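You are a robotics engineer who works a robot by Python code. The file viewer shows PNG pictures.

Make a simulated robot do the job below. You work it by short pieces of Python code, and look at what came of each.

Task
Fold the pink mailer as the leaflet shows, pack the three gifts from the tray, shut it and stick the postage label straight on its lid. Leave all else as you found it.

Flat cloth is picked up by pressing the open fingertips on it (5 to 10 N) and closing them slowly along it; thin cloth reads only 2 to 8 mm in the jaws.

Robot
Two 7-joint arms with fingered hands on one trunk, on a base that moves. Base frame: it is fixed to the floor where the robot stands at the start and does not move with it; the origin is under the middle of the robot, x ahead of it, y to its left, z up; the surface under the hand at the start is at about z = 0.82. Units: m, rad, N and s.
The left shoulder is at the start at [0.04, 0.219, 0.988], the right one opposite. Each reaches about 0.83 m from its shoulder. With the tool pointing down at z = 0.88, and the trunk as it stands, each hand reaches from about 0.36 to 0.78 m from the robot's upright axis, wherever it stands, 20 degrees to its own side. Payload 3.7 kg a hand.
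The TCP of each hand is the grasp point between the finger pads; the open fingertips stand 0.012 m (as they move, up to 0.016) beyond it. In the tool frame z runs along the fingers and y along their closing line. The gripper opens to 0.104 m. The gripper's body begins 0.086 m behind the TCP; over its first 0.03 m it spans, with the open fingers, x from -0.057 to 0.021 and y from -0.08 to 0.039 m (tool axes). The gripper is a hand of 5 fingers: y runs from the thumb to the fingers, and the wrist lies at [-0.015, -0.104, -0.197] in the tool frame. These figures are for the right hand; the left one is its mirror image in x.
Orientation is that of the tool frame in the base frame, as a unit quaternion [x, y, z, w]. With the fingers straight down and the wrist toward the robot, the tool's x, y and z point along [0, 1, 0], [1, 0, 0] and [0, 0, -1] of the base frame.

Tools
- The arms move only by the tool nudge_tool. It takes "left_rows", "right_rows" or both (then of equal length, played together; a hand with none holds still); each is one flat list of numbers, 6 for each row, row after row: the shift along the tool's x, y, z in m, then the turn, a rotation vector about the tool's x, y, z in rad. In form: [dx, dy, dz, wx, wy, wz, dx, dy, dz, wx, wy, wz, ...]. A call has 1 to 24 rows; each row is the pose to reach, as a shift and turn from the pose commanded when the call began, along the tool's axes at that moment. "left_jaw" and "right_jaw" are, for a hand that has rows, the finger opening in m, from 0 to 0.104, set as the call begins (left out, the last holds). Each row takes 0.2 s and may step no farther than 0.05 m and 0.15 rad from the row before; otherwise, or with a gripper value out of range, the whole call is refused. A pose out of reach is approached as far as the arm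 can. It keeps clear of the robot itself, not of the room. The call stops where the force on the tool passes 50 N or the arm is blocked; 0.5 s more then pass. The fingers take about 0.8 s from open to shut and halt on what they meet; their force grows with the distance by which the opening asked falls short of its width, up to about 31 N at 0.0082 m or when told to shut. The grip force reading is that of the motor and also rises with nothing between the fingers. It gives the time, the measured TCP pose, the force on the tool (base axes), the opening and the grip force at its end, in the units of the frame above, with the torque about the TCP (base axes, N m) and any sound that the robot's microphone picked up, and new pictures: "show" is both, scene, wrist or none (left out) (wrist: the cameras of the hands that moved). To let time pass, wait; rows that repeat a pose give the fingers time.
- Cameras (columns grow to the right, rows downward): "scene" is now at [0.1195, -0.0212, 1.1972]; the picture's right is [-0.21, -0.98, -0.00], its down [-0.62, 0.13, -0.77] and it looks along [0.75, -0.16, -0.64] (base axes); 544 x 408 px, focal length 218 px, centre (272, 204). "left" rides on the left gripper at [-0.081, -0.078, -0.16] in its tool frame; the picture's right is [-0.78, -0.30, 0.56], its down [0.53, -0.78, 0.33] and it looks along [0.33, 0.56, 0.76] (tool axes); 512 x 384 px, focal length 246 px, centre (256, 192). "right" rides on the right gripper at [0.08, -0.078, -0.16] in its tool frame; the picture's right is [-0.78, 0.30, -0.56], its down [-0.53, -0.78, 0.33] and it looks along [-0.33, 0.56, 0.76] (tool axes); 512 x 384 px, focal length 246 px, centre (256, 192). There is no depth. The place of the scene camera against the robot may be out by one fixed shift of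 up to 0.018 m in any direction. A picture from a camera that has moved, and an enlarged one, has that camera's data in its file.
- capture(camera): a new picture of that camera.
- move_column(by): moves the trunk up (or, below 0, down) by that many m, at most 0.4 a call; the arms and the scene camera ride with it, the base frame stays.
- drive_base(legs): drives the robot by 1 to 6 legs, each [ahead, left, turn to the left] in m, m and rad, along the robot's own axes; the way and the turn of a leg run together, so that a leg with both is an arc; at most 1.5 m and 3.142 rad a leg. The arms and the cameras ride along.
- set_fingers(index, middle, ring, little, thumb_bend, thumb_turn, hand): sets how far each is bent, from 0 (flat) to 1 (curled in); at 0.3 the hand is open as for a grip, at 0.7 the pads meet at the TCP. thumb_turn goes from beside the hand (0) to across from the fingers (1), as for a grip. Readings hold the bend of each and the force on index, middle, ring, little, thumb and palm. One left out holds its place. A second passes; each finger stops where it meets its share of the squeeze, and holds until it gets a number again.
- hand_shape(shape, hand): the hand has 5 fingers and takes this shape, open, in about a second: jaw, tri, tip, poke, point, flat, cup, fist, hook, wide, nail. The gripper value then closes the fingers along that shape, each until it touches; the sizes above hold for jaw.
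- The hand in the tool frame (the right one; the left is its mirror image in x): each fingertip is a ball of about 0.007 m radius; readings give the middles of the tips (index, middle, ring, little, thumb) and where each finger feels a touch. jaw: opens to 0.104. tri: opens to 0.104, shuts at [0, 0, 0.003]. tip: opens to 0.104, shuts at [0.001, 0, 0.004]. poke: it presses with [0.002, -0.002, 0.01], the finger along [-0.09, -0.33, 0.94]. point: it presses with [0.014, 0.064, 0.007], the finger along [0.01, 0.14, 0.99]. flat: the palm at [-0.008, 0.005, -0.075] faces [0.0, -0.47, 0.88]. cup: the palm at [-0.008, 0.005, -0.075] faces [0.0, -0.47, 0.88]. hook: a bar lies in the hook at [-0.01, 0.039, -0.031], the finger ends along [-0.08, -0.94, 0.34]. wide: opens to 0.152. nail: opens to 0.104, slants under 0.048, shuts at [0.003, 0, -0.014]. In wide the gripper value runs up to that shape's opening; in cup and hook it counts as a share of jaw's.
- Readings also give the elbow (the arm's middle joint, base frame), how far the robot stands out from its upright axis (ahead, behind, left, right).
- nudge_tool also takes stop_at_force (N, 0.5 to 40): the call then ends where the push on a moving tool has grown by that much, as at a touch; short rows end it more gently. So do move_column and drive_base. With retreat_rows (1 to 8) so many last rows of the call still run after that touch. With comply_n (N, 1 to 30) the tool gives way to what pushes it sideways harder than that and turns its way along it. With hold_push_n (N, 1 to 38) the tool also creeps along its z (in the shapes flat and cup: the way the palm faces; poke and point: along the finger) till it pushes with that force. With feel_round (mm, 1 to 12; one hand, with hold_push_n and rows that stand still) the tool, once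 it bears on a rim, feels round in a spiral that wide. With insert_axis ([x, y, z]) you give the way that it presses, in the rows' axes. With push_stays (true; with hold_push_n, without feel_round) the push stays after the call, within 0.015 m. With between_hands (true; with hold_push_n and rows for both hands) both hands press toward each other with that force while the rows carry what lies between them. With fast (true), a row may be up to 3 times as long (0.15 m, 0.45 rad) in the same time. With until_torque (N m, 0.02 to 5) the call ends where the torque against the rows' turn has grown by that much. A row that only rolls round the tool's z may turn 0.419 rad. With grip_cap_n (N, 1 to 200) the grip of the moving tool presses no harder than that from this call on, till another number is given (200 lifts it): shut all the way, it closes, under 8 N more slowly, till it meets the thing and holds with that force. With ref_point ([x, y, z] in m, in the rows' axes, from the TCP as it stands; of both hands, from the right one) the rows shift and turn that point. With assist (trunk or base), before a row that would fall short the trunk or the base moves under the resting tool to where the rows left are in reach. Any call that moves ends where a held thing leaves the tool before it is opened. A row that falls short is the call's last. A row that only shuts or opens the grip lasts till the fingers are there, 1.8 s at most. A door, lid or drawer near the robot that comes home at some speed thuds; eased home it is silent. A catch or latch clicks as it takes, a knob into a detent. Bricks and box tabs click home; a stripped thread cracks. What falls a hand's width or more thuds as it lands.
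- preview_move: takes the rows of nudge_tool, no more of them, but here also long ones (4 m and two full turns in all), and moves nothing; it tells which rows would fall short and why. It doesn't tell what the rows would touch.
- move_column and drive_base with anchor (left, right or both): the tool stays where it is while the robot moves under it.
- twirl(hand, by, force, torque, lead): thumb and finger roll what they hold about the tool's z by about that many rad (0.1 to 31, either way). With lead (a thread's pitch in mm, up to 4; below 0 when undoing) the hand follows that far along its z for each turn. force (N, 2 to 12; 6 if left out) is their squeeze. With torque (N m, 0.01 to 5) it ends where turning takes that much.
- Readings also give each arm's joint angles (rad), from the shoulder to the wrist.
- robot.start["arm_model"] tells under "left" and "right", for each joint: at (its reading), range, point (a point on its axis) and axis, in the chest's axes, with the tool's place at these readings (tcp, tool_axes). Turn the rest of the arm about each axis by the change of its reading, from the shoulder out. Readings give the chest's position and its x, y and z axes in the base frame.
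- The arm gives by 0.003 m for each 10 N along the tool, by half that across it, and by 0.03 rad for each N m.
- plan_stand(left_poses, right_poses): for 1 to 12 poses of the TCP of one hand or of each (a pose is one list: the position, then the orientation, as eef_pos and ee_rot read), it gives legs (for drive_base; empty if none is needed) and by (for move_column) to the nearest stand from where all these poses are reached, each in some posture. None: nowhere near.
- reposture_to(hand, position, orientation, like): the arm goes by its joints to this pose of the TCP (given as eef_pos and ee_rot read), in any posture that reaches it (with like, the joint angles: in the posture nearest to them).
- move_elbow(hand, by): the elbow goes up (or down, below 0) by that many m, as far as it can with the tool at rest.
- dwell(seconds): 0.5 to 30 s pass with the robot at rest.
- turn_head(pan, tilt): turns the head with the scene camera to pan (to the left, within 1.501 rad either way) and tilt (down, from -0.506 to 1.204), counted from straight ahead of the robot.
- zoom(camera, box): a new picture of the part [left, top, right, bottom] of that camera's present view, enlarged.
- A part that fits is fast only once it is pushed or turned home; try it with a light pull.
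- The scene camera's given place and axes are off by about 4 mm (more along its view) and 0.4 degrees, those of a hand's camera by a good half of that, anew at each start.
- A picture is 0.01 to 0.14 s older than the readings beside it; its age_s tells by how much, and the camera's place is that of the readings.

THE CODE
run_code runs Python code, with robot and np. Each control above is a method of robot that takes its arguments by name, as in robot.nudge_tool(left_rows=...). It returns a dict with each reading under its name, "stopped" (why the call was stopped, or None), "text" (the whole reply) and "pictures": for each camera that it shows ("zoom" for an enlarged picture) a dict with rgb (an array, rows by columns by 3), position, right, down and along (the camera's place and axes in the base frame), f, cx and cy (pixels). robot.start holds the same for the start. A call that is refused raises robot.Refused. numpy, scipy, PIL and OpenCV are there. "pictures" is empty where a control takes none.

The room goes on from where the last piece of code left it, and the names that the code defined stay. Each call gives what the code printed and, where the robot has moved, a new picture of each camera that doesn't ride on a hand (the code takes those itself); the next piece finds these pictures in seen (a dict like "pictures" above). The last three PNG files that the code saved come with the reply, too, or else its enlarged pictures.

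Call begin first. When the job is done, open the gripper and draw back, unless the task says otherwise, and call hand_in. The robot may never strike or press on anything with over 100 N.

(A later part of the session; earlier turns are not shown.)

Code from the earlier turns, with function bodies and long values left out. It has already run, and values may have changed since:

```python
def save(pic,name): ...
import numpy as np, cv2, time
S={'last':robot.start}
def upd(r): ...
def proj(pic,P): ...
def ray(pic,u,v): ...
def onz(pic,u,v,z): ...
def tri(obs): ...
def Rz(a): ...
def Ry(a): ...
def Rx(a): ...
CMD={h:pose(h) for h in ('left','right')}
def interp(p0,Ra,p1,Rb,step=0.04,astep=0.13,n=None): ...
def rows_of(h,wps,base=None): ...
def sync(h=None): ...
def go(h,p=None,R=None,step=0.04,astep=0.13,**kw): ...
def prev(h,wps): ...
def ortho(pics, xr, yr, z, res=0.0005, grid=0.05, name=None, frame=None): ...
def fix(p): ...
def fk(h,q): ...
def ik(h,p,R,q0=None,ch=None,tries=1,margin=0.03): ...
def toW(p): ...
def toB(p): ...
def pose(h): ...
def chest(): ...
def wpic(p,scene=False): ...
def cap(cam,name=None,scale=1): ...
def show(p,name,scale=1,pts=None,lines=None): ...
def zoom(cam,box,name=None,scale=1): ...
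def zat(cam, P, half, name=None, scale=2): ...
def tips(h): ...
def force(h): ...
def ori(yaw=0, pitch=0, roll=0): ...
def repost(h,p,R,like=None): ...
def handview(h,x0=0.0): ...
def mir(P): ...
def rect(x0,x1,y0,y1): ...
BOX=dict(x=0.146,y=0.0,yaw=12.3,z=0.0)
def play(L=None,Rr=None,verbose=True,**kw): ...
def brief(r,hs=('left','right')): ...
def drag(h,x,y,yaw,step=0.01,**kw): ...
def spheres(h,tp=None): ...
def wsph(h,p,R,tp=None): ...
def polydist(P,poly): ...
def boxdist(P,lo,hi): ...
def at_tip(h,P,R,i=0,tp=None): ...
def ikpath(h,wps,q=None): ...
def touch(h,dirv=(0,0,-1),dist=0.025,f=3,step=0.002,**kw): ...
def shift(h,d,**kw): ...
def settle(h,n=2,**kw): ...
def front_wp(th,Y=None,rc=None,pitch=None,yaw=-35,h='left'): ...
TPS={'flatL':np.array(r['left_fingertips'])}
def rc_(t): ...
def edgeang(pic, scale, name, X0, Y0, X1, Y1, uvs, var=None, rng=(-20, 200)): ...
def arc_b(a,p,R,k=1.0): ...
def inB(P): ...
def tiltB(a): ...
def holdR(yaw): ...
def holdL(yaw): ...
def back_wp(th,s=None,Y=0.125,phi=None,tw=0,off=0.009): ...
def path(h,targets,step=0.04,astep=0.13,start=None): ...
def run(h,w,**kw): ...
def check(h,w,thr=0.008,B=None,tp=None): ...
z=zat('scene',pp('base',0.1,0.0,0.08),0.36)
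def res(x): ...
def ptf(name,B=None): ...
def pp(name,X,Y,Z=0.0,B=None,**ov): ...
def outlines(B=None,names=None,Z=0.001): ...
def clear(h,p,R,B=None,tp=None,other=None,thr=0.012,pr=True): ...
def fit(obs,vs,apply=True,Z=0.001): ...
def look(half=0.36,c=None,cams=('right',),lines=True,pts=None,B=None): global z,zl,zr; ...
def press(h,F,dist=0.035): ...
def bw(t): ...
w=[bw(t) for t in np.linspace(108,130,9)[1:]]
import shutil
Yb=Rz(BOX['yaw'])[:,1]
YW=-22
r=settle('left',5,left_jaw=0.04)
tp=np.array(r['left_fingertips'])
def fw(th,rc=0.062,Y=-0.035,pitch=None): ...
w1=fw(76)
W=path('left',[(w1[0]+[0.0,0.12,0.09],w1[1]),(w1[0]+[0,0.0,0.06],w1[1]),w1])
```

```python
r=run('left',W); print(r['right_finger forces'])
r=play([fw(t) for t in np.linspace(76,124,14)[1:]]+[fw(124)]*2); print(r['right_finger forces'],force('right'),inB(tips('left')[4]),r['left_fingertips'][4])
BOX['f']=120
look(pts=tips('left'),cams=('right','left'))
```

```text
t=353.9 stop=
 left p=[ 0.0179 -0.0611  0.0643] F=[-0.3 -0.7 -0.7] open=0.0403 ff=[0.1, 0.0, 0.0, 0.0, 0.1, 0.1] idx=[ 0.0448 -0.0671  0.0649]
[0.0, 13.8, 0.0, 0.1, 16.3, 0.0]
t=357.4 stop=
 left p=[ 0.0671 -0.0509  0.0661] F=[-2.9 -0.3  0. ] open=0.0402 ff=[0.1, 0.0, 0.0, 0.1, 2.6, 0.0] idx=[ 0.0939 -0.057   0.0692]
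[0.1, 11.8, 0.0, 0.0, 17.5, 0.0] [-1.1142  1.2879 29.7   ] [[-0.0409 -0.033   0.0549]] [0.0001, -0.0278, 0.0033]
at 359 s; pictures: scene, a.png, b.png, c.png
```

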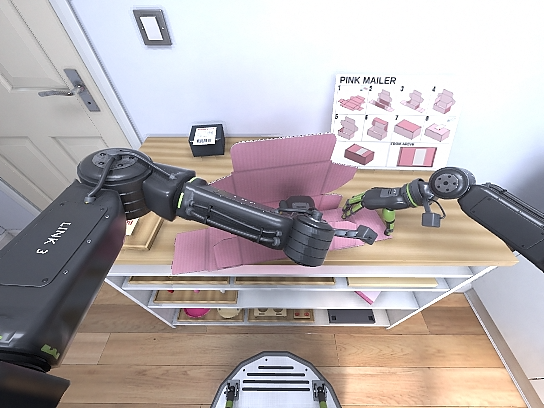

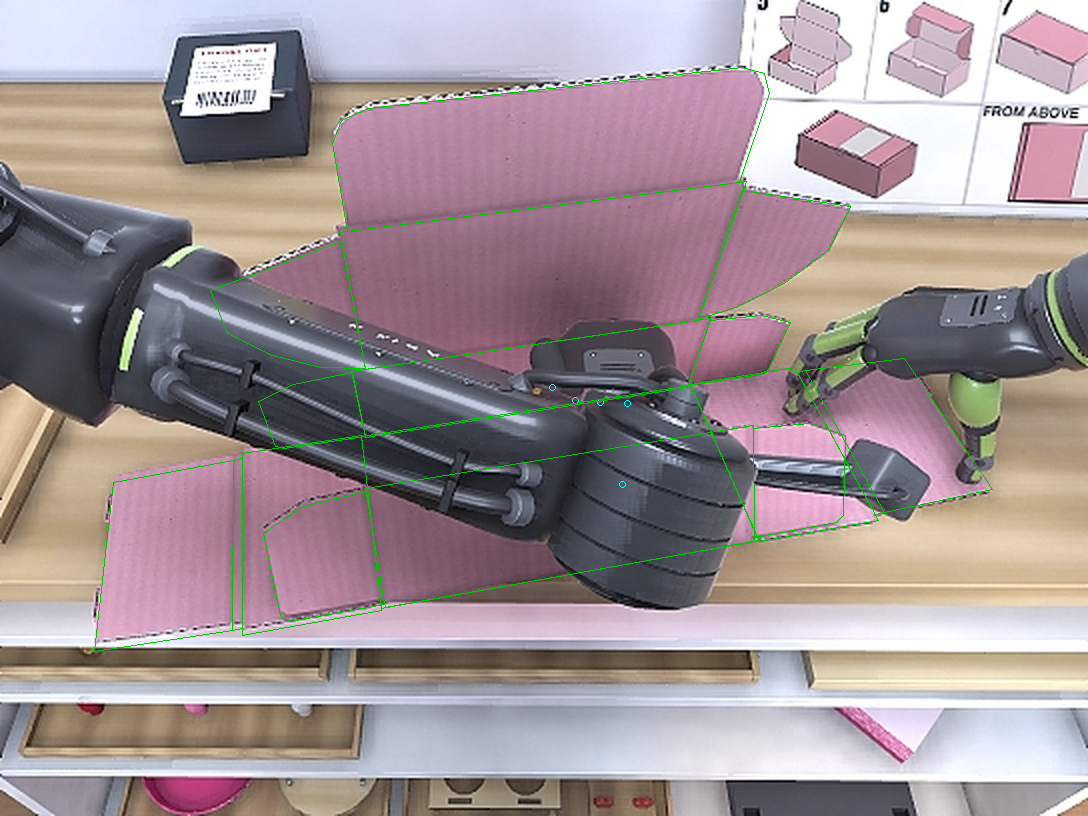

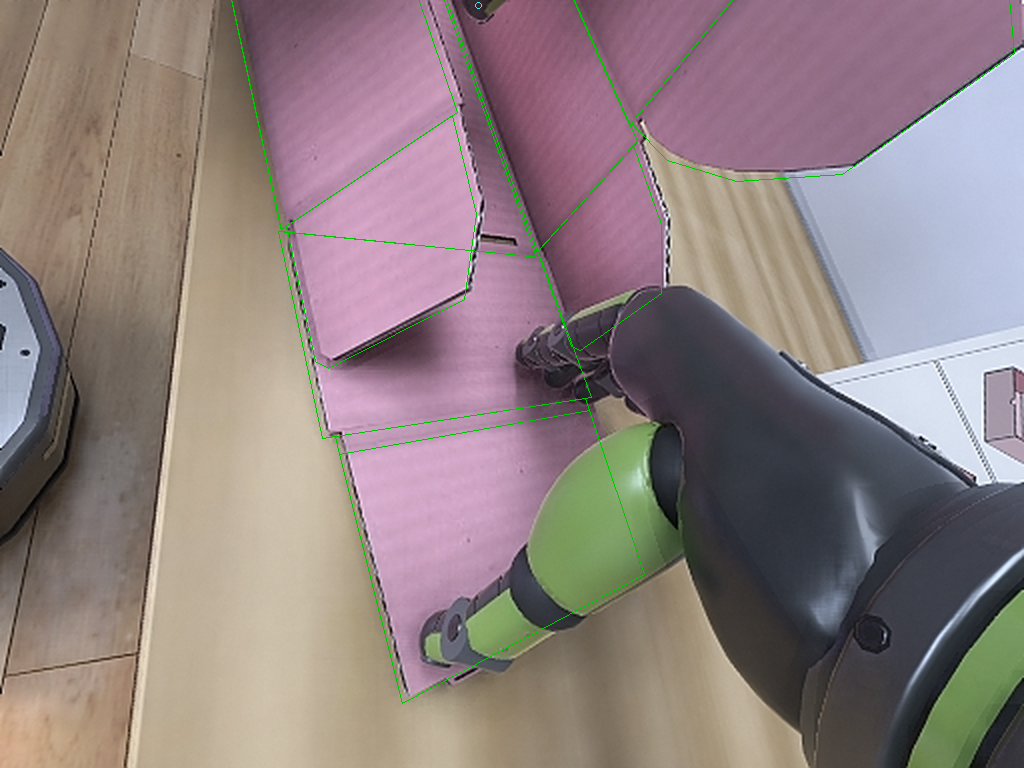

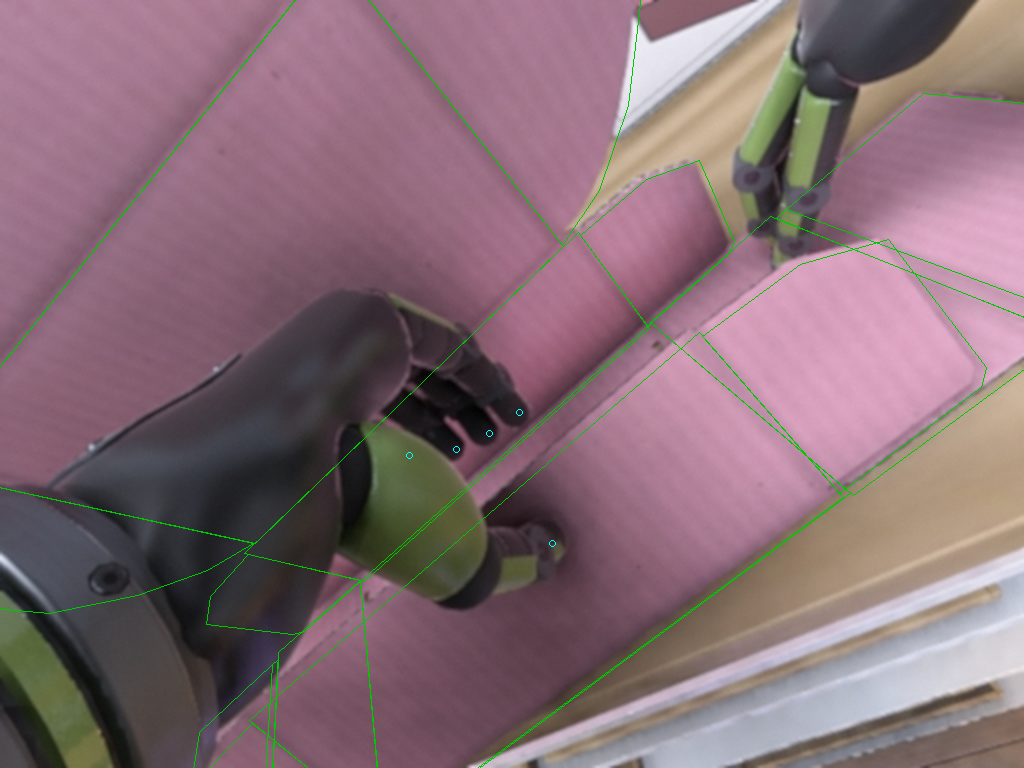

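```python
r=play([fw(t) for t in (126,128,129.5,129.5,129.5)])
r=play([fw(t) for t in np.linspace(129,78,10)[1:]])
r=shift('left',[0,0,0.07])
BOX['f']=91
r=shift('left',[0,0.12,0.03]); r=shift('left',[0.0,0.14,0.0])
look(cams=('right','left'))
```

```text
t=362.3 stop=
 left p=[ 0.0726 -0.0512  0.0661] F=[-2.6  0.5  1.5] open=0.0401 ff=[0.1, 0.0, 0.0, 0.0, 3.1, 0.0] idx=[ 0.0993 -0.0573  0.0694]
t=364.6 stop=
 left p=[ 0.0213 -0.0602  0.0648] F=[0.2 0.3 0.9] open=0.0406 ff=[0.1, 0.0, 0.0, 0.0, 0.0, 0.0] idx=[ 0.0482 -0.0663  0.0655]
t=366.1 stop=
 left p=[ 0.0225 -0.0609  0.1354] F=[ 0.5 -0.1 -0.5] open=0.0406 ff=[0.1, 0.0, 0.0, 0.1, 0.1, 0.0] idx=[ 0.0494 -0.067   0.1361]
t=367.5 stop=
 left p=[0.0235 0.0596 0.1651] F=[ 0.8 -0.2  0.6] open=0.0406 ff=[0.1, 0.0, 0.0, 0.0, 0.0, 0.0] idx=[0.0504 0.0535 0.1658]
t=369.0 stop=
 left p=[0.0242 0.1995 0.166 ] F=[ 0.1  0.3 -0.3] open=0.0406 ff=[0.1, 0.0, 0.1, 0.0, 0.0, 0.0] idx=[0.0511 0.1934 0.1665]
at 370 s; pictures: scene, a.png, b.png, c.png
```

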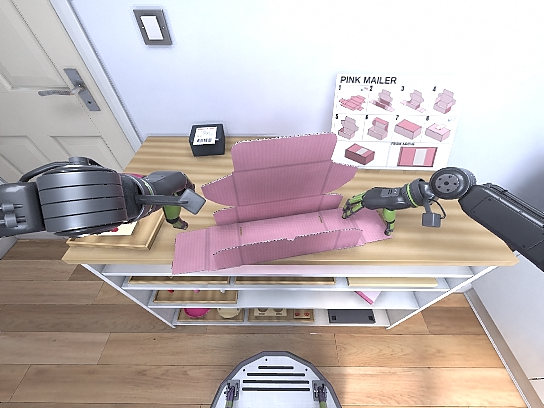

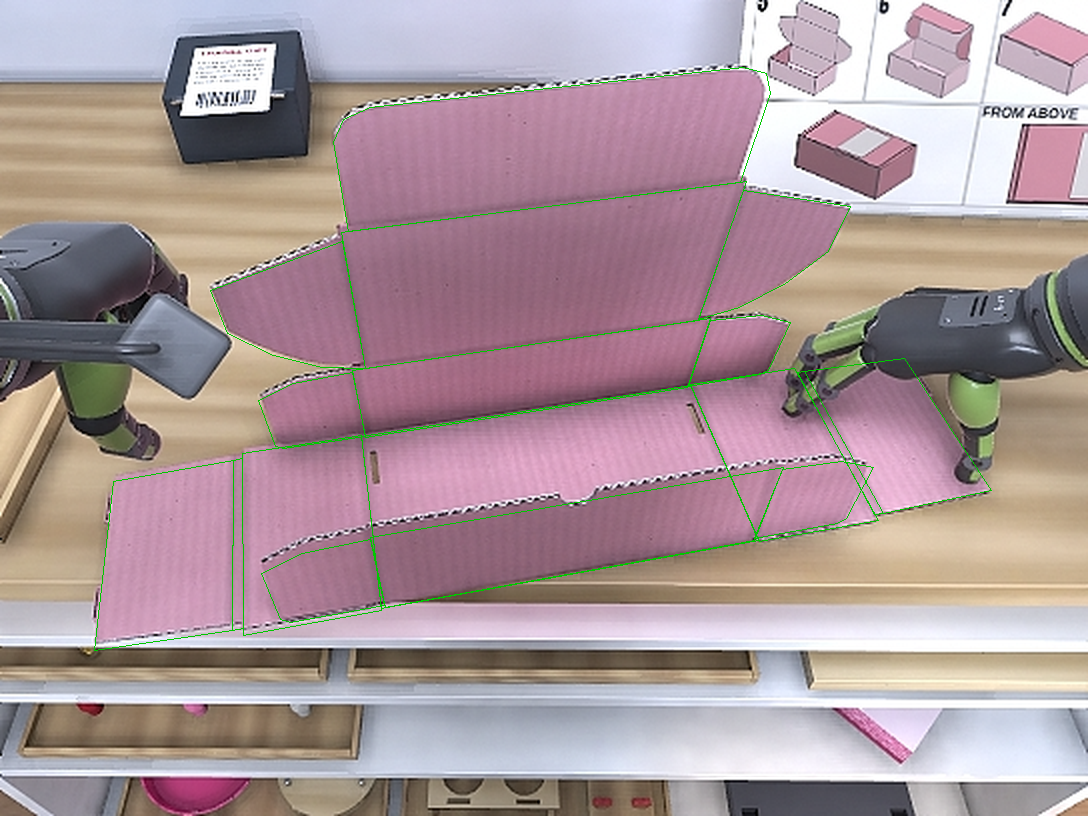

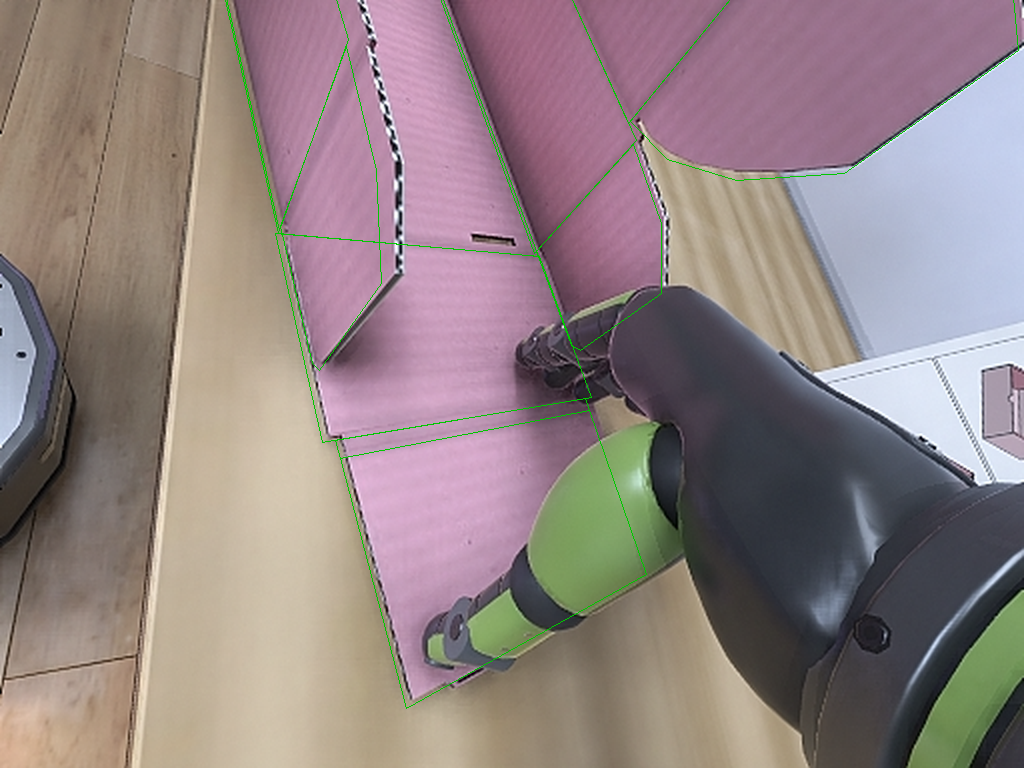

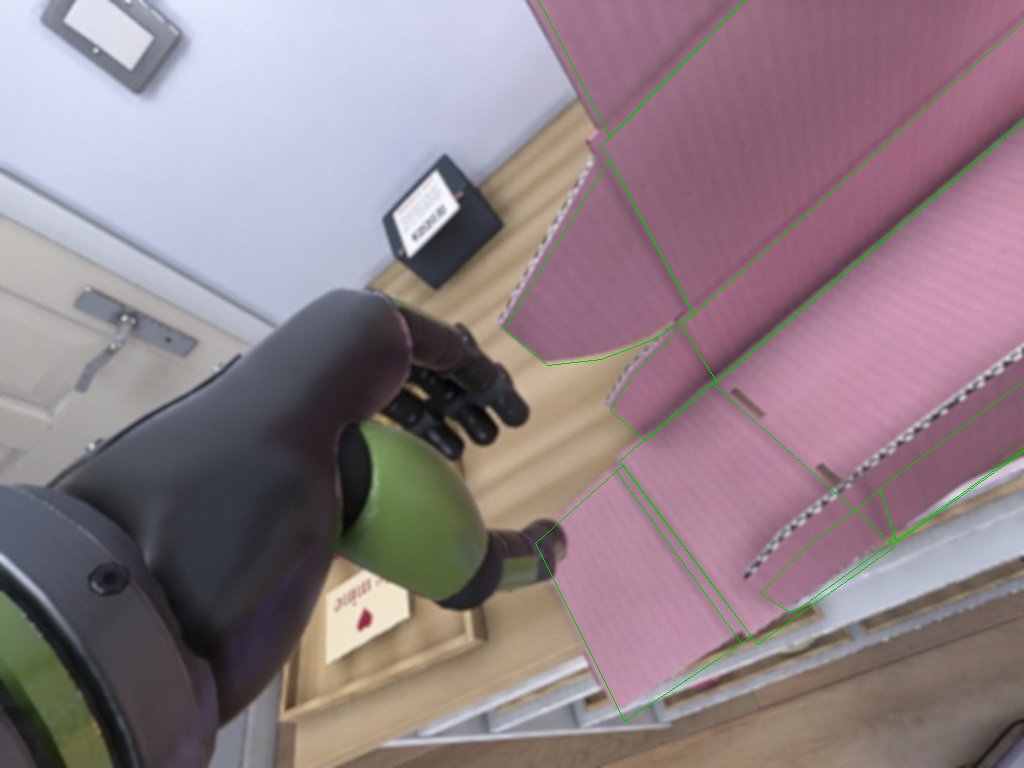

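```python
BOX.update(f=94,b=94.5,lid=2,x=0.0755,yaw=11.0,y=-0.0105)
r=shift('left',[0,0.05,0.0])
upd(robot.hand_shape(shape='point',hand='left')); r=upd(robot.set_fingers(index=0.0,hand='left')); r=upd(robot.dwell(seconds=0.5)); TPS['ptL']=np.array(r['left_fingertips']); print(TPS['ptL'])
TPS['ptR']=TPS['ptL']*[-1,1,1]
def ear_wp(n,a,rc=0.047,hh=0.036,yaw=85,pitch=10,off=0.0085):
    sg=1 if n[2]=='l' else -1; sx=-1 if n[1]=='f' else 1; h='left' if sg>0 else 'right'
    P=pp(n,sx*(0.0675+hh),sg*(0.122+rc),-off,**{n:a,n[1]:90})
    return at_tip(h,P,ori(BOX['yaw']-sg*yaw,pitch),0,TPS['ptL' if sg>0 else 'ptR'])
for n,yw in (('ebl',88),('efl',88)):
    q=None
    for a in (-20,0,30,60,90,110,130):
        w=ear_wp(n,a,yaw=yw); e,q,el=ik('left',*w,q0=q); print(n,a,inB(w[0]+w[1]@TPS['ptL'][0]),'%.3f'%e,q.round(1),end=' '); clear('left',*w,B=dict(BOX,**{n:max(a,0),n[1]:90}),thr=0.008)
```

```text
! left err 0.0488 0.008
 >> ['left hand out of reach, approached as far as the arm can: row 1 (row 1: joint 4 at its end (1 is at the shoulder); short by 0.024 m and 0.0 rad)']
t=372.6 stop=
 left p=[0.024  0.1994 0.166 ] F=[0.5 0.2 0. ] open=0.0406 ff=[0.1, 0.1, 0.0, 0.0, 0.0, 0.0] idx=[0.0509 0.1934 0.1666]
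[[-0.0116  0.0964 -0.0249]
 [ 0.0106 -0.007  -0.057 ]
 [ 0.0247 -0.0096 -0.0623]
 [ 0.0369 -0.0095 -0.0675]
 [-0.0185  0.0308 -0.0264]]
ebl -20 [[0.0905 0.1611 0.0355]] 0.000 [ 1.3  1.  -1.6  1.4  2.3 -0.9 -1.4] 
ebl 0 [[0.0751 0.1668 0.0355]] 0.000 [ 1.3  1.  -1.6  1.5  2.3 -0.9 -1.4] ebl:index2 -0
ebl 30 [[0.0508 0.1648 0.0355]] 0.000 [ 1.3  1.1 -1.6  1.6  2.3 -0.8 -1.3] ebl:indextip 0
ebl 60 [[0.0307 0.151  0.0355]] 0.000 [ 1.3  1.1 -1.7  1.7  2.2 -0.8 -1.3] ebl:indextip 0
ebl 90 [[0.0202 0.1289 0.0355]] 0.000 [ 1.3  1.1 -1.7  1.7  2.2 -0.7 -1.2] ebl:indextip -0
ebl 110 [[0.0201 0.1125 0.0355]] 0.000 [ 1.3  1.1 -1.7  1.7  2.1 -0.7 -1.1] ebl:indextip -0
ebl 130 [[0.0256 0.0971 0.0355]] 0.000 [ 1.3  1.  -1.7  1.7  2.1 -0.7 -1.1] ebl:indextip -0
efl -20 [[-0.0905  0.1611  0.0355]] 0.000 [ 1.3  1.4 -1.9  2.1  2.  -0.6 -1.1] 
efl 0 [[-0.0751  0.1668  0.0355]] 0.000 [ 1.3  1.4 -1.8  2.1  2.1 -0.6 -1.2] efl:index2 -2
efl 30 [[-0.0508  0.1648  0.0355]] 0.000 [ 1.3  1.3 -1.8  2.   2.1 -0.6 -1.2] efl:indextip 0
efl 60 [[-0.0307  0.151   0.0355]] 0.000 [ 1.3  1.2 -1.8  1.9  2.1 -0.6 -1.2] efl:indextip 0
efl 90 [[-0.0202  0.1289  0.0355]] 0.000 [ 1.4  1.2 -1.8  1.9  2.1 -0.6 -1.1] efl:indextip -0
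efl 110 [[-0.0201  0.1125  0.0355]] 0.000 [ 1.4  1.1 -1.8  1.9  2.1 -0.6 -1. ] efl:indextip -0
efl 130 [[-0.0256  0.0971  0.0355]] 0.000 [ 1.4  1.1 -1.9  1.9  2.  -0.5 -1. ] efl:indextip 0
at 377 s; pictures: scene
```

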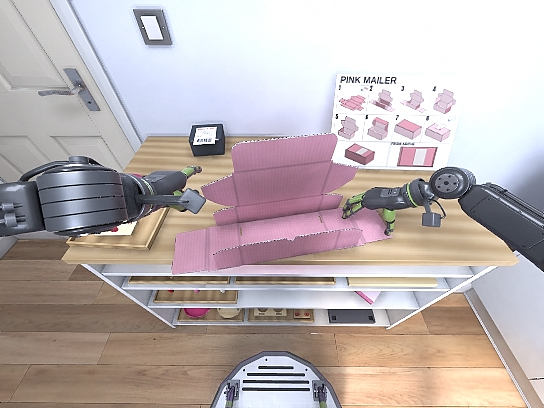

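```python
def tip_path(h,targets,i=0,step=0.04,astep=0.12,tp=None):
    t=np.array(S['last'][h+'_fingertips'] if tp is None else tp)[i]
    p,R=CMD[h]; w=path(h,[(p1+R1@t,R1) for p1,R1 in targets],step,astep,start=(p+R@t,R))
    return [(P-R@t,R) for P,R in w]
Yb=Rz(BOX['yaw'])[:,1]
w0=ear_wp('ebl',-18,yaw=88)
Rm=ori(BOX['yaw']-88,10)
W=tip_path('left',[at_tip('left',pp('base',0.07,0.235,0.215),ori(-25,10)),at_tip('left',pp('base',0.07,0.235,0.16),Rm),(w0[0]+Yb*0.06,Rm),w0]); check('left',W); print(len(W))
```

```text
15 [ 0.1115  0.3152 -0.0042] tray:thumb1 -1
every row is in reach
18
at 379 s; pictures: scene
```

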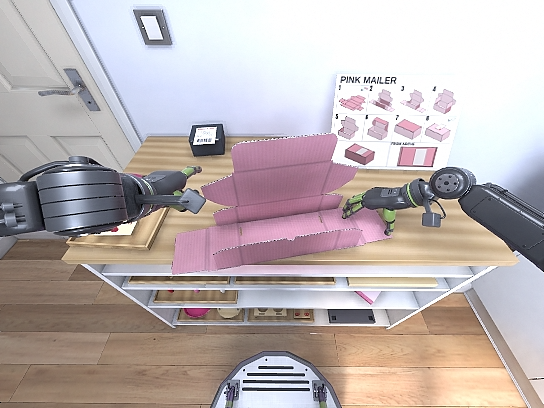

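```python
W=tip_path('left',[at_tip('left',pp('base',0.07,0.235,0.215),ori(-25,10)),at_tip('left',pp('base',0.08,0.225,0.16),Rm),(w0[0]+Yb*0.04+[0,0,0.025],Rm),w0]); check('left',W)
r=run('left',W); print(r['right_finger forces'])
r=play([ear_wp('ebl',a,yaw=88) for a in np.linspace(-18,60,12)[1:]]+[ear_wp('ebl',60,yaw=88)]); print(inB(tips('left')[0]))
BOX.update(ebl=52,b=93)
look(cams=('left',),pts=tips('left'))
```

```text
every row is in reach
t=385.1 stop=
 left p=[ 0.123   0.2575 -0.0052] F=[ 0.3 -0.5  0.1] open=0.0502 ff=[0.0, 0.0, 0.0, 0.0, 0.0, 0.1] idx=[0.1319 0.1662 0.0352]
[0.1, 12.5, 0.0, 0.0, 16.6, 0.0]
t=388.0 stop=
 left p=[ 0.0697  0.2373 -0.0038] F=[3.3 4.2 2.3] open=0.0497 ff=[5.9, 0.0, 0.1, 0.1, 0.0, 0.1] idx=[0.0815 0.1487 0.0349]
[[0.0362 0.1551 0.0334]]
at 389 s; pictures: scene, a.png, c.png
```

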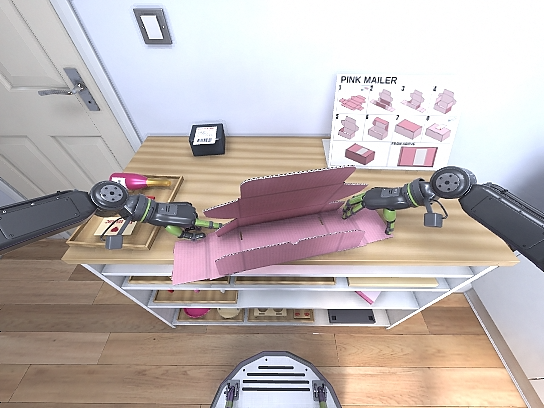

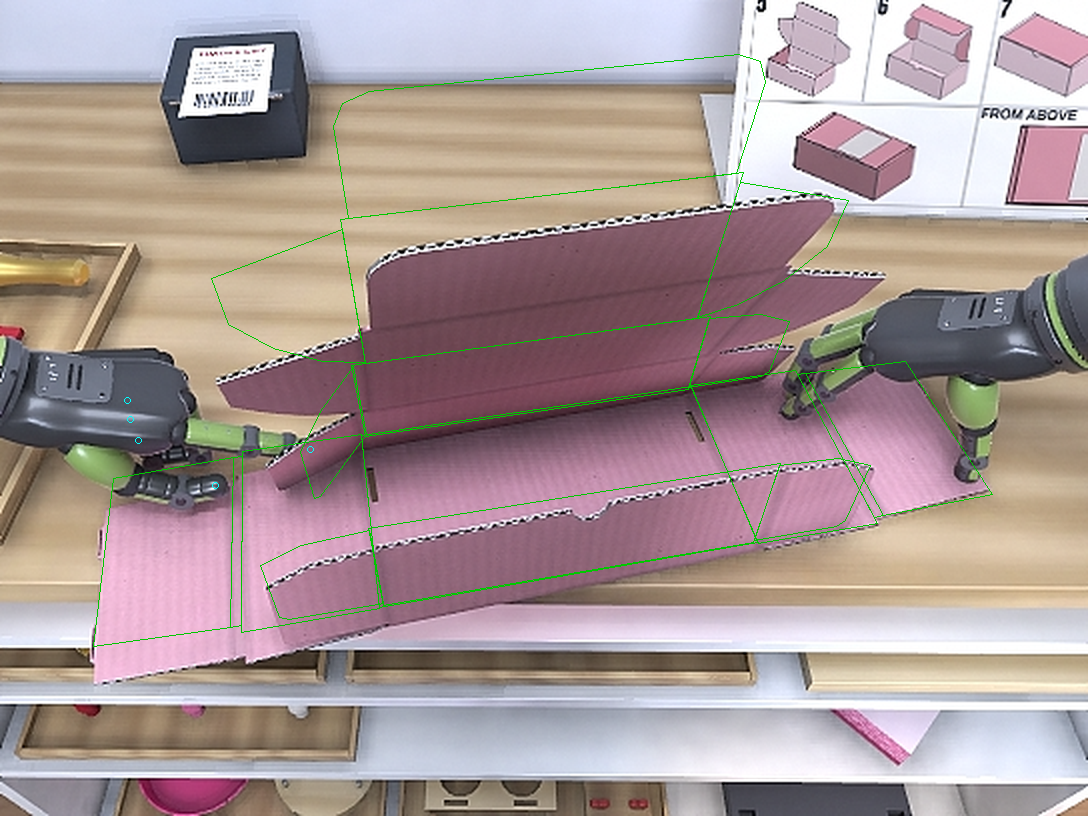

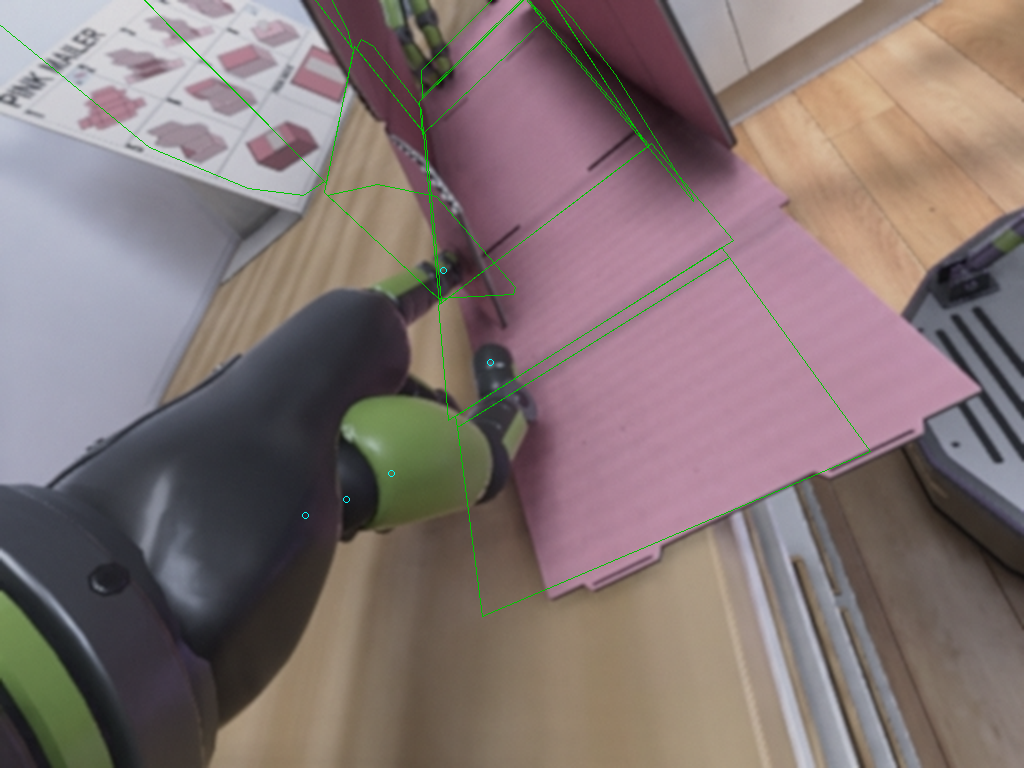

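```python
r=play([ear_wp('ebl',a,yaw=88) for a in np.linspace(60,-5,10)[1:]]+[ear_wp('ebl',-5,yaw=88)]); print(r['right_finger forces'])
BOX.update(ebl=5,b=95)
look(cams=('left','right'),pts=tips('left'),lines=False)
```

```text
t=393.2 stop=
 left p=[ 0.1114  0.2597 -0.0045] F=[-0.1  0.2  0. ] open=0.0530 ff=[0.0, 0.1, 0.0, 0.0, 0.0, 0.1] idx=[0.1206 0.1667 0.0393]
[0.0, 13.2, 0.1, 0.1, 16.1, 0.0]
at 394 s; pictures: scene, a.png, b.png, c.png
```

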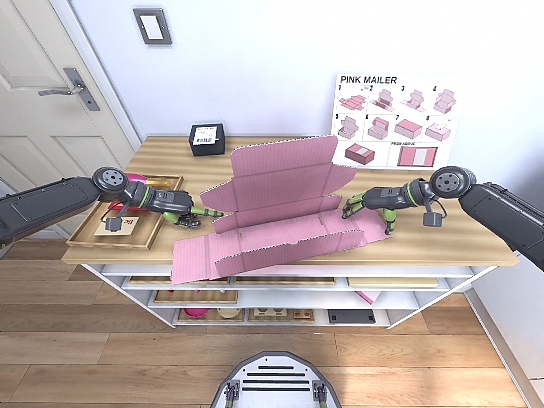

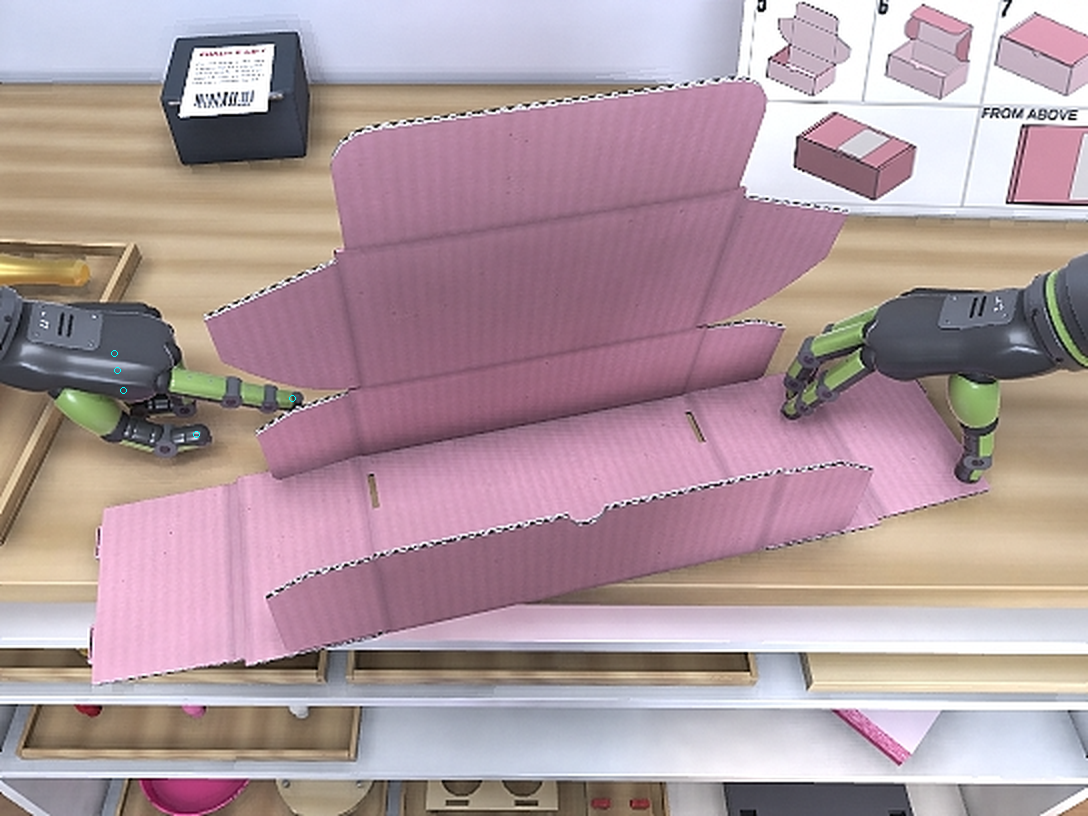

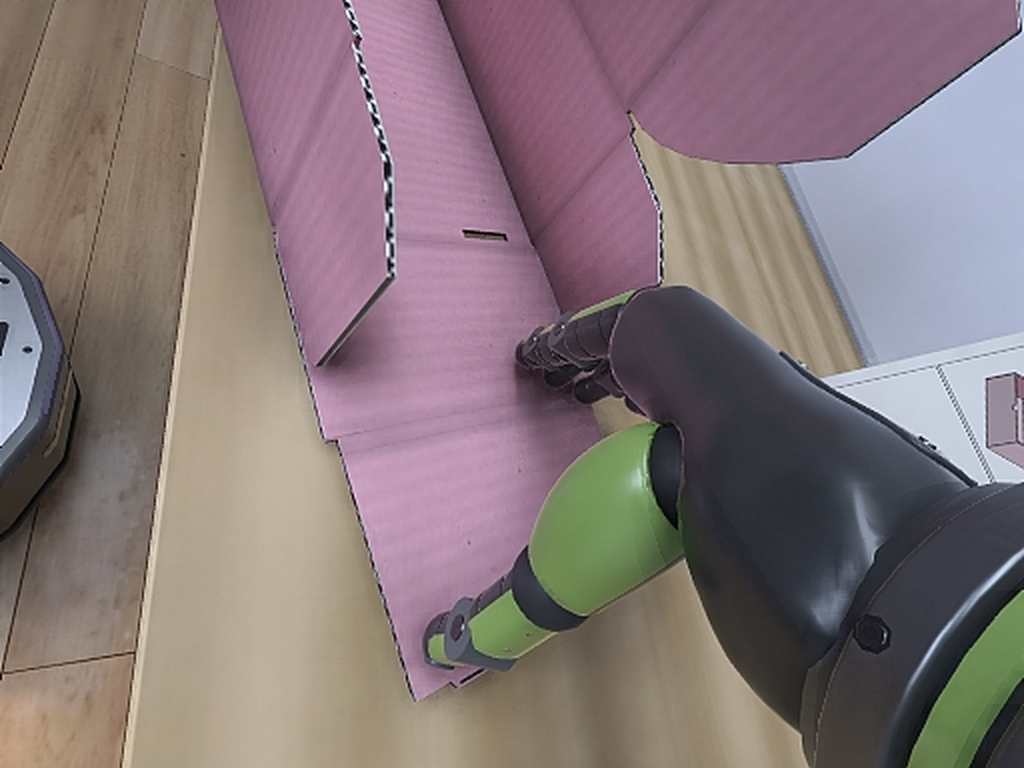

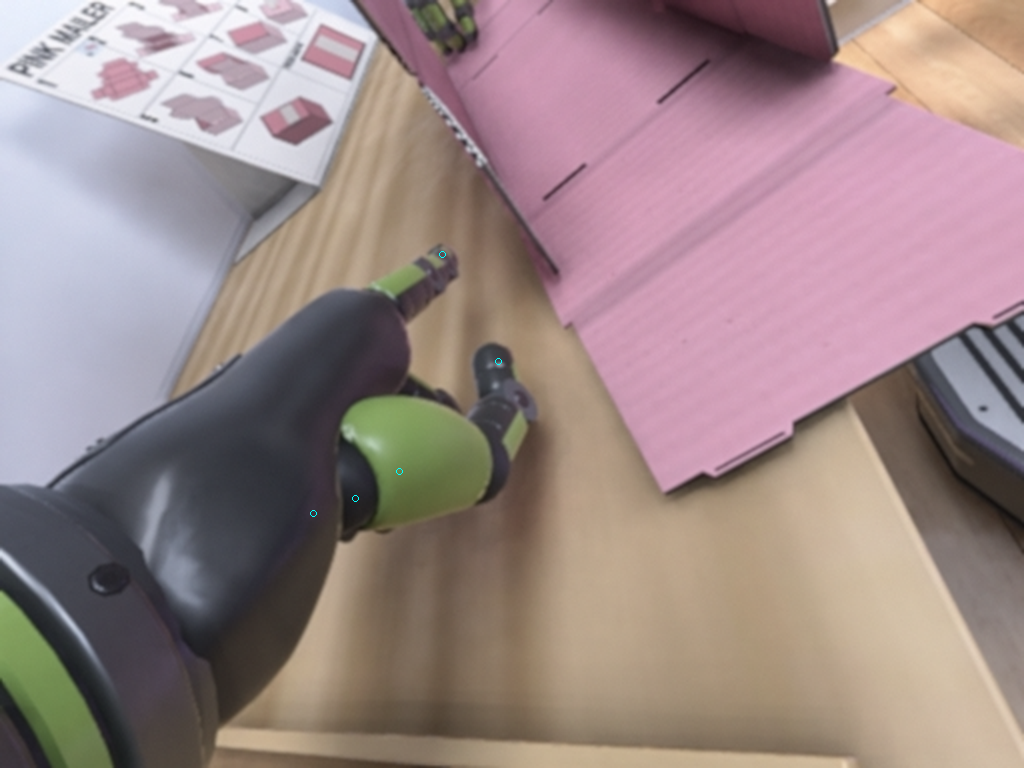

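```python
fit([(z,2,'sir',-0.0615,-0.297,989,489),(z,2,'sil',-0.0615,0.297,92,682),(z,2,'sil',0.0615,0.297,104,508),(z,2,'base',0.049,0.118,371,474),(z,2,'base',0.049,-0.118,689,412),(z,2,'lid',0.281,-0.113,745,188),(z,2,'lid',0.281,0.113,335,250),(z,2,'ebr',0.133,-0.185,784,326),(z,2,'b',0.151,0.122,352,390),(z,2,'ebl',0.133,0.185,256,433),(z,2,'efl',-0.133,0.185,266,595),(z,2,'efr',-0.133,-0.185,873,468),
 (zr,2,'sir',-0.0615,-0.297,415,700),(zr,2,'efr',-0.133,-0.185,393,275),(zr,2,'b',0.151,-0.122,631,113),(zl,2,'sil',0.0615,0.297,667,491),(zl,2,'sol',-0.0685,0.209,894,89),(zl,2,'ebl',0.075,0.185,556,272),(zl,2,'ebl',0.133,0.185,484,165)],['x','y','yaw','b','lid','f','ebl'])
show(z,'a.png',2,lines=outlines()); show(zl,'c.png',2,lines=outlines())
```

```text
{'x': 0.0665, 'y': -0.011, 'yaw': 13.7413, 'b': 96.3592, 'lid': 0.1988, 'f': 93.3154, 'ebl': 5.9332} res mm [1.7 1.3 0.2 1.4 1.3 0.2 1.2 1.7 2.5 1.5 1.1 1.  1.5 1.1 8.5 2.8 1.3 1.6
 1.6]
at 394 s; pictures: a.png, c.png
```

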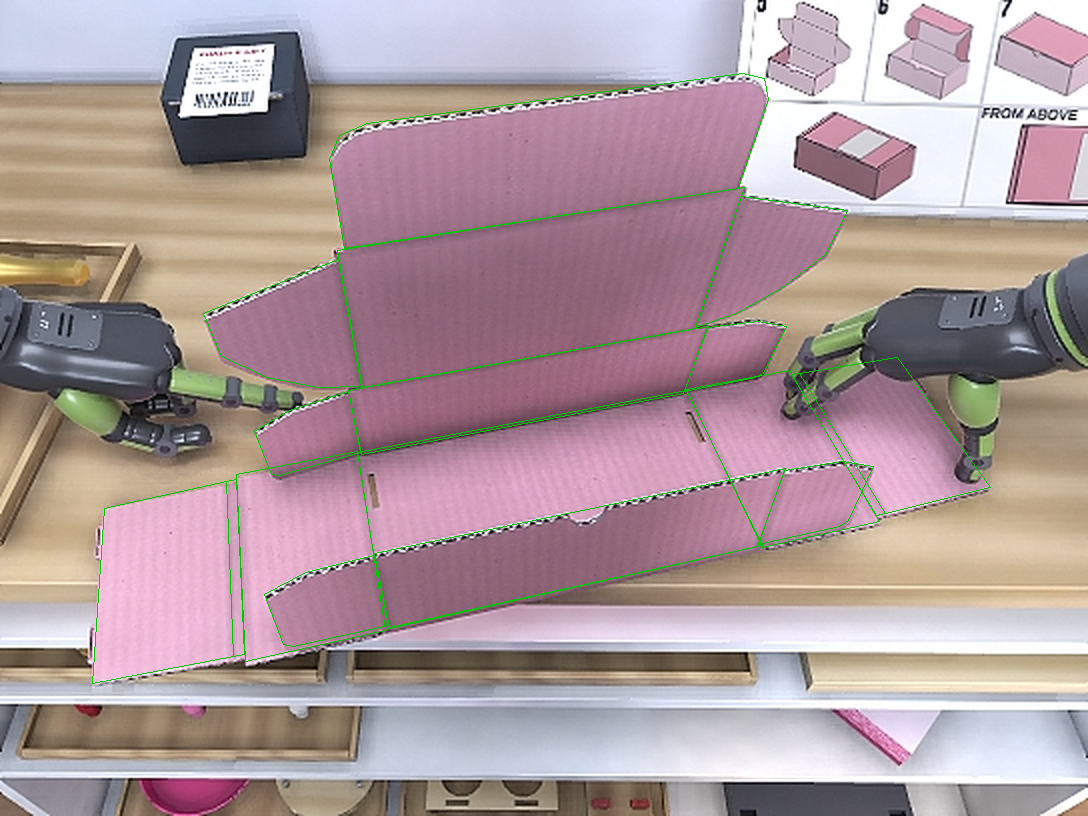

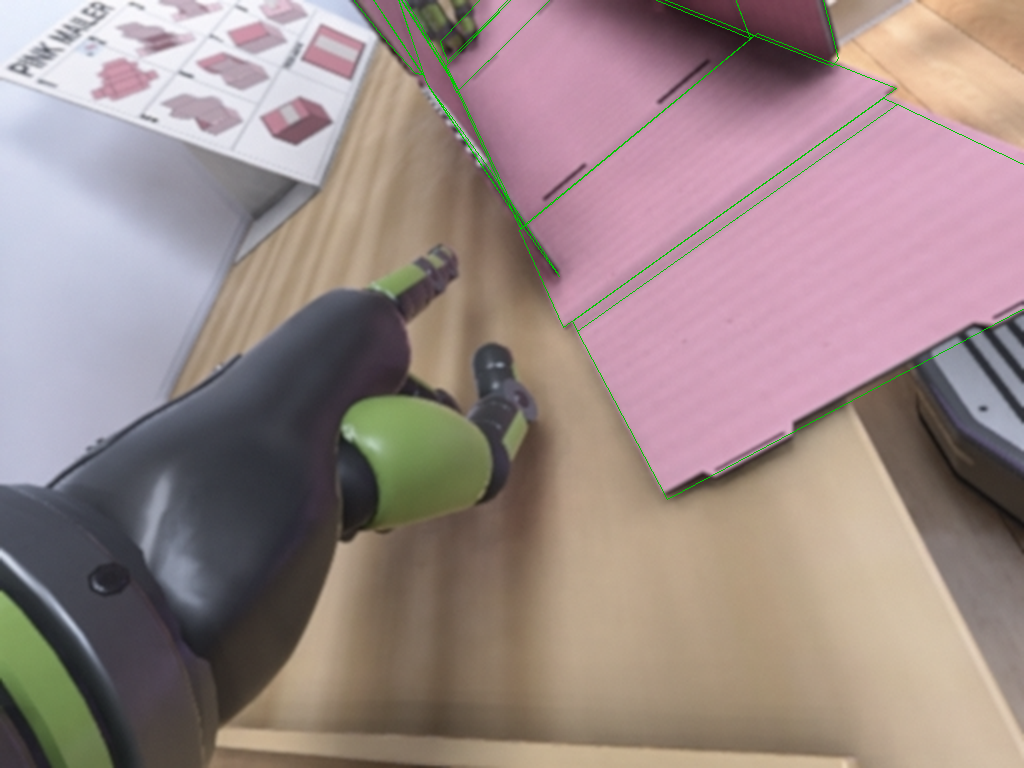

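```python
r=shift('right',[0,0,0.03],step=0.01); sync('right')
r=settle('right',4,right_jaw=0.086); print(r['right_fingertips'])
Rb=Rz(BOX['yaw'])
Ph=pp('base',-0.002,0.005,0.011); Rh=holdR(BOX['yaw'])
W=path('right',[(pp('base',-0.02,-0.27,0.12),holdR(BOX['yaw']+25)),(pp('base',-0.035,-0.2,0.125),Rh),(pp('base',-0.03,0.005,0.125),Rh),(pp('base',-0.012,0.005,0.095),Rh),(pp('base',-0.004,0.005,0.06),Rh),(Ph+[0,0,0.015],Rh)],step=0.03); check('right',W); print(len(W))
clear('right',Ph,Rh,B=dict(BOX,b=90,f=90))
```

```text
! right err 0.0165 0.016
t=397.5 stop=
 right p=[ 0.1137 -0.2434  0.0253] F=[-1.   0.3 -0.2] open=0.1033 ff=[0.1, 0.1, 0.0, 0.1, 0.1, 0.1] idx=[ 0.1367 -0.1887  0.0242]
t=399.0 stop=
 right p=[ 0.1141 -0.243   0.0252] F=[-0.3 -0.1  0.3] open=0.0866 ff=[0.1, 0.0, 0.0, 0.0, 0.1, 0.1] idx=[ 0.1324 -0.1963  0.0229]
[[0.0061, 0.0497, 0.0043], [-0.0112, 0.0505, 0.0048], [-0.0263, 0.0512, 0.0001], [-0.0423, 0.0479, -0.0148], [-0.0003, -0.0512, 0.0034]]
15 [ 0.0452 -0.0111  0.1115] lid:middle1 3
16 [ 0.0538 -0.009   0.0965] f:thumbtip -2 lid:middle1 -4
17 [ 0.0576 -0.0081  0.079 ] f:thumb2 -7 b:middle2 4 lid:middle1 -6
18 [ 0.0615 -0.0071  0.0615] f:thumb2 -3 b:middle2 -1 lid:middle1 -8
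19 [ 0.0624 -0.0069  0.0445] f:thumb2 -3 b:middle1 -6 lid:middle1 -7
20 [ 0.0634 -0.0066  0.0275] f:thumb1 -5 b:middle1 -6 lid:middle1 0
every row is in reach
21
base:thumbtip -3 f:thumb1 -0 b:middle1 2 table:thumbtip -1
at 399 s; pictures: scene
```

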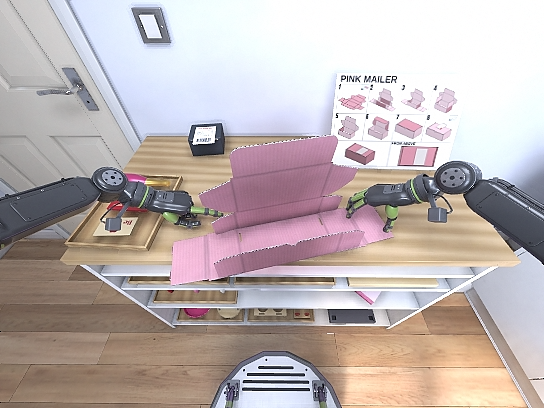

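```python
r=settle('right',4,right_jaw=0.045)
W=path('right',[(pp('base',-0.02,-0.27,0.12),holdR(BOX['yaw']+25)),(pp('base',-0.02,-0.2,0.125),Rh),(pp('base',-0.018,0.005,0.125),Rh),(pp('base',-0.012,0.005,0.08),Rh),(pp('base',-0.003,0.005,0.045),Rh),(Ph+[0,0,0.012],Rh)],step=0.03); check('right',W,thr=0.003)
r=run('right',W)
r=settle('right',5,right_jaw=0.09)
r=press('right',24); print(inB(tips('right')))
look(cams=('left','right'),pts=tips('right'))
```

```text
t=400.8 stop=
 right p=[ 0.1142 -0.2432  0.0251] F=[ 0.7 -0.1  0.5] open=0.0447 ff=[0.0, 0.0, 0.1, 0.0, 0.0, 0.1] idx=[ 0.1224 -0.2141  0.0228]
18 [ 0.0624 -0.0069  0.0465] b:middle1 2 lid:middle1 2
19 [ 0.0634 -0.0066  0.0245] f:thumb1 -1
every row is in reach
t=405.8 stop=
 right p=[ 0.0631 -0.0052  0.0209] F=[-0.3  0.  -0.2] open=0.0447 ff=[0.0, 0.1, 0.1, 0.0, 0.0, 0.0] idx=[0.0902 0.0082 0.0184]
t=407.4 stop=
 right p=[ 0.063  -0.0049  0.021 ] F=[-0.   0.5 -0.8] open=0.0892 ff=[0.1, 0.0, 0.0, 0.1, 0.2, 0.0] idx=[0.1122 0.0133 0.0183]
 ! right err 0.0245 0.006
 ! right err 0.0121 0.011
t=411.4 stop=
 right p=[ 0.0648 -0.0058  0.014 ] F=[-1.1 -2.4 23.1] open=0.0895 ff=[0.0, 9.7, 0.0, 0.0, 13.9, 0.0] idx=[0.1141 0.012  0.0116]
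[[ 0.0518  0.011   0.0101]
 [ 0.0507 -0.0054  0.0092]
 [ 0.0518 -0.0216  0.014 ]
 [ 0.0484 -0.0374  0.0283]
 [-0.0547  0.0058  0.0077]]
at 411 s; pictures: scene, a.png, b.png, c.png
```

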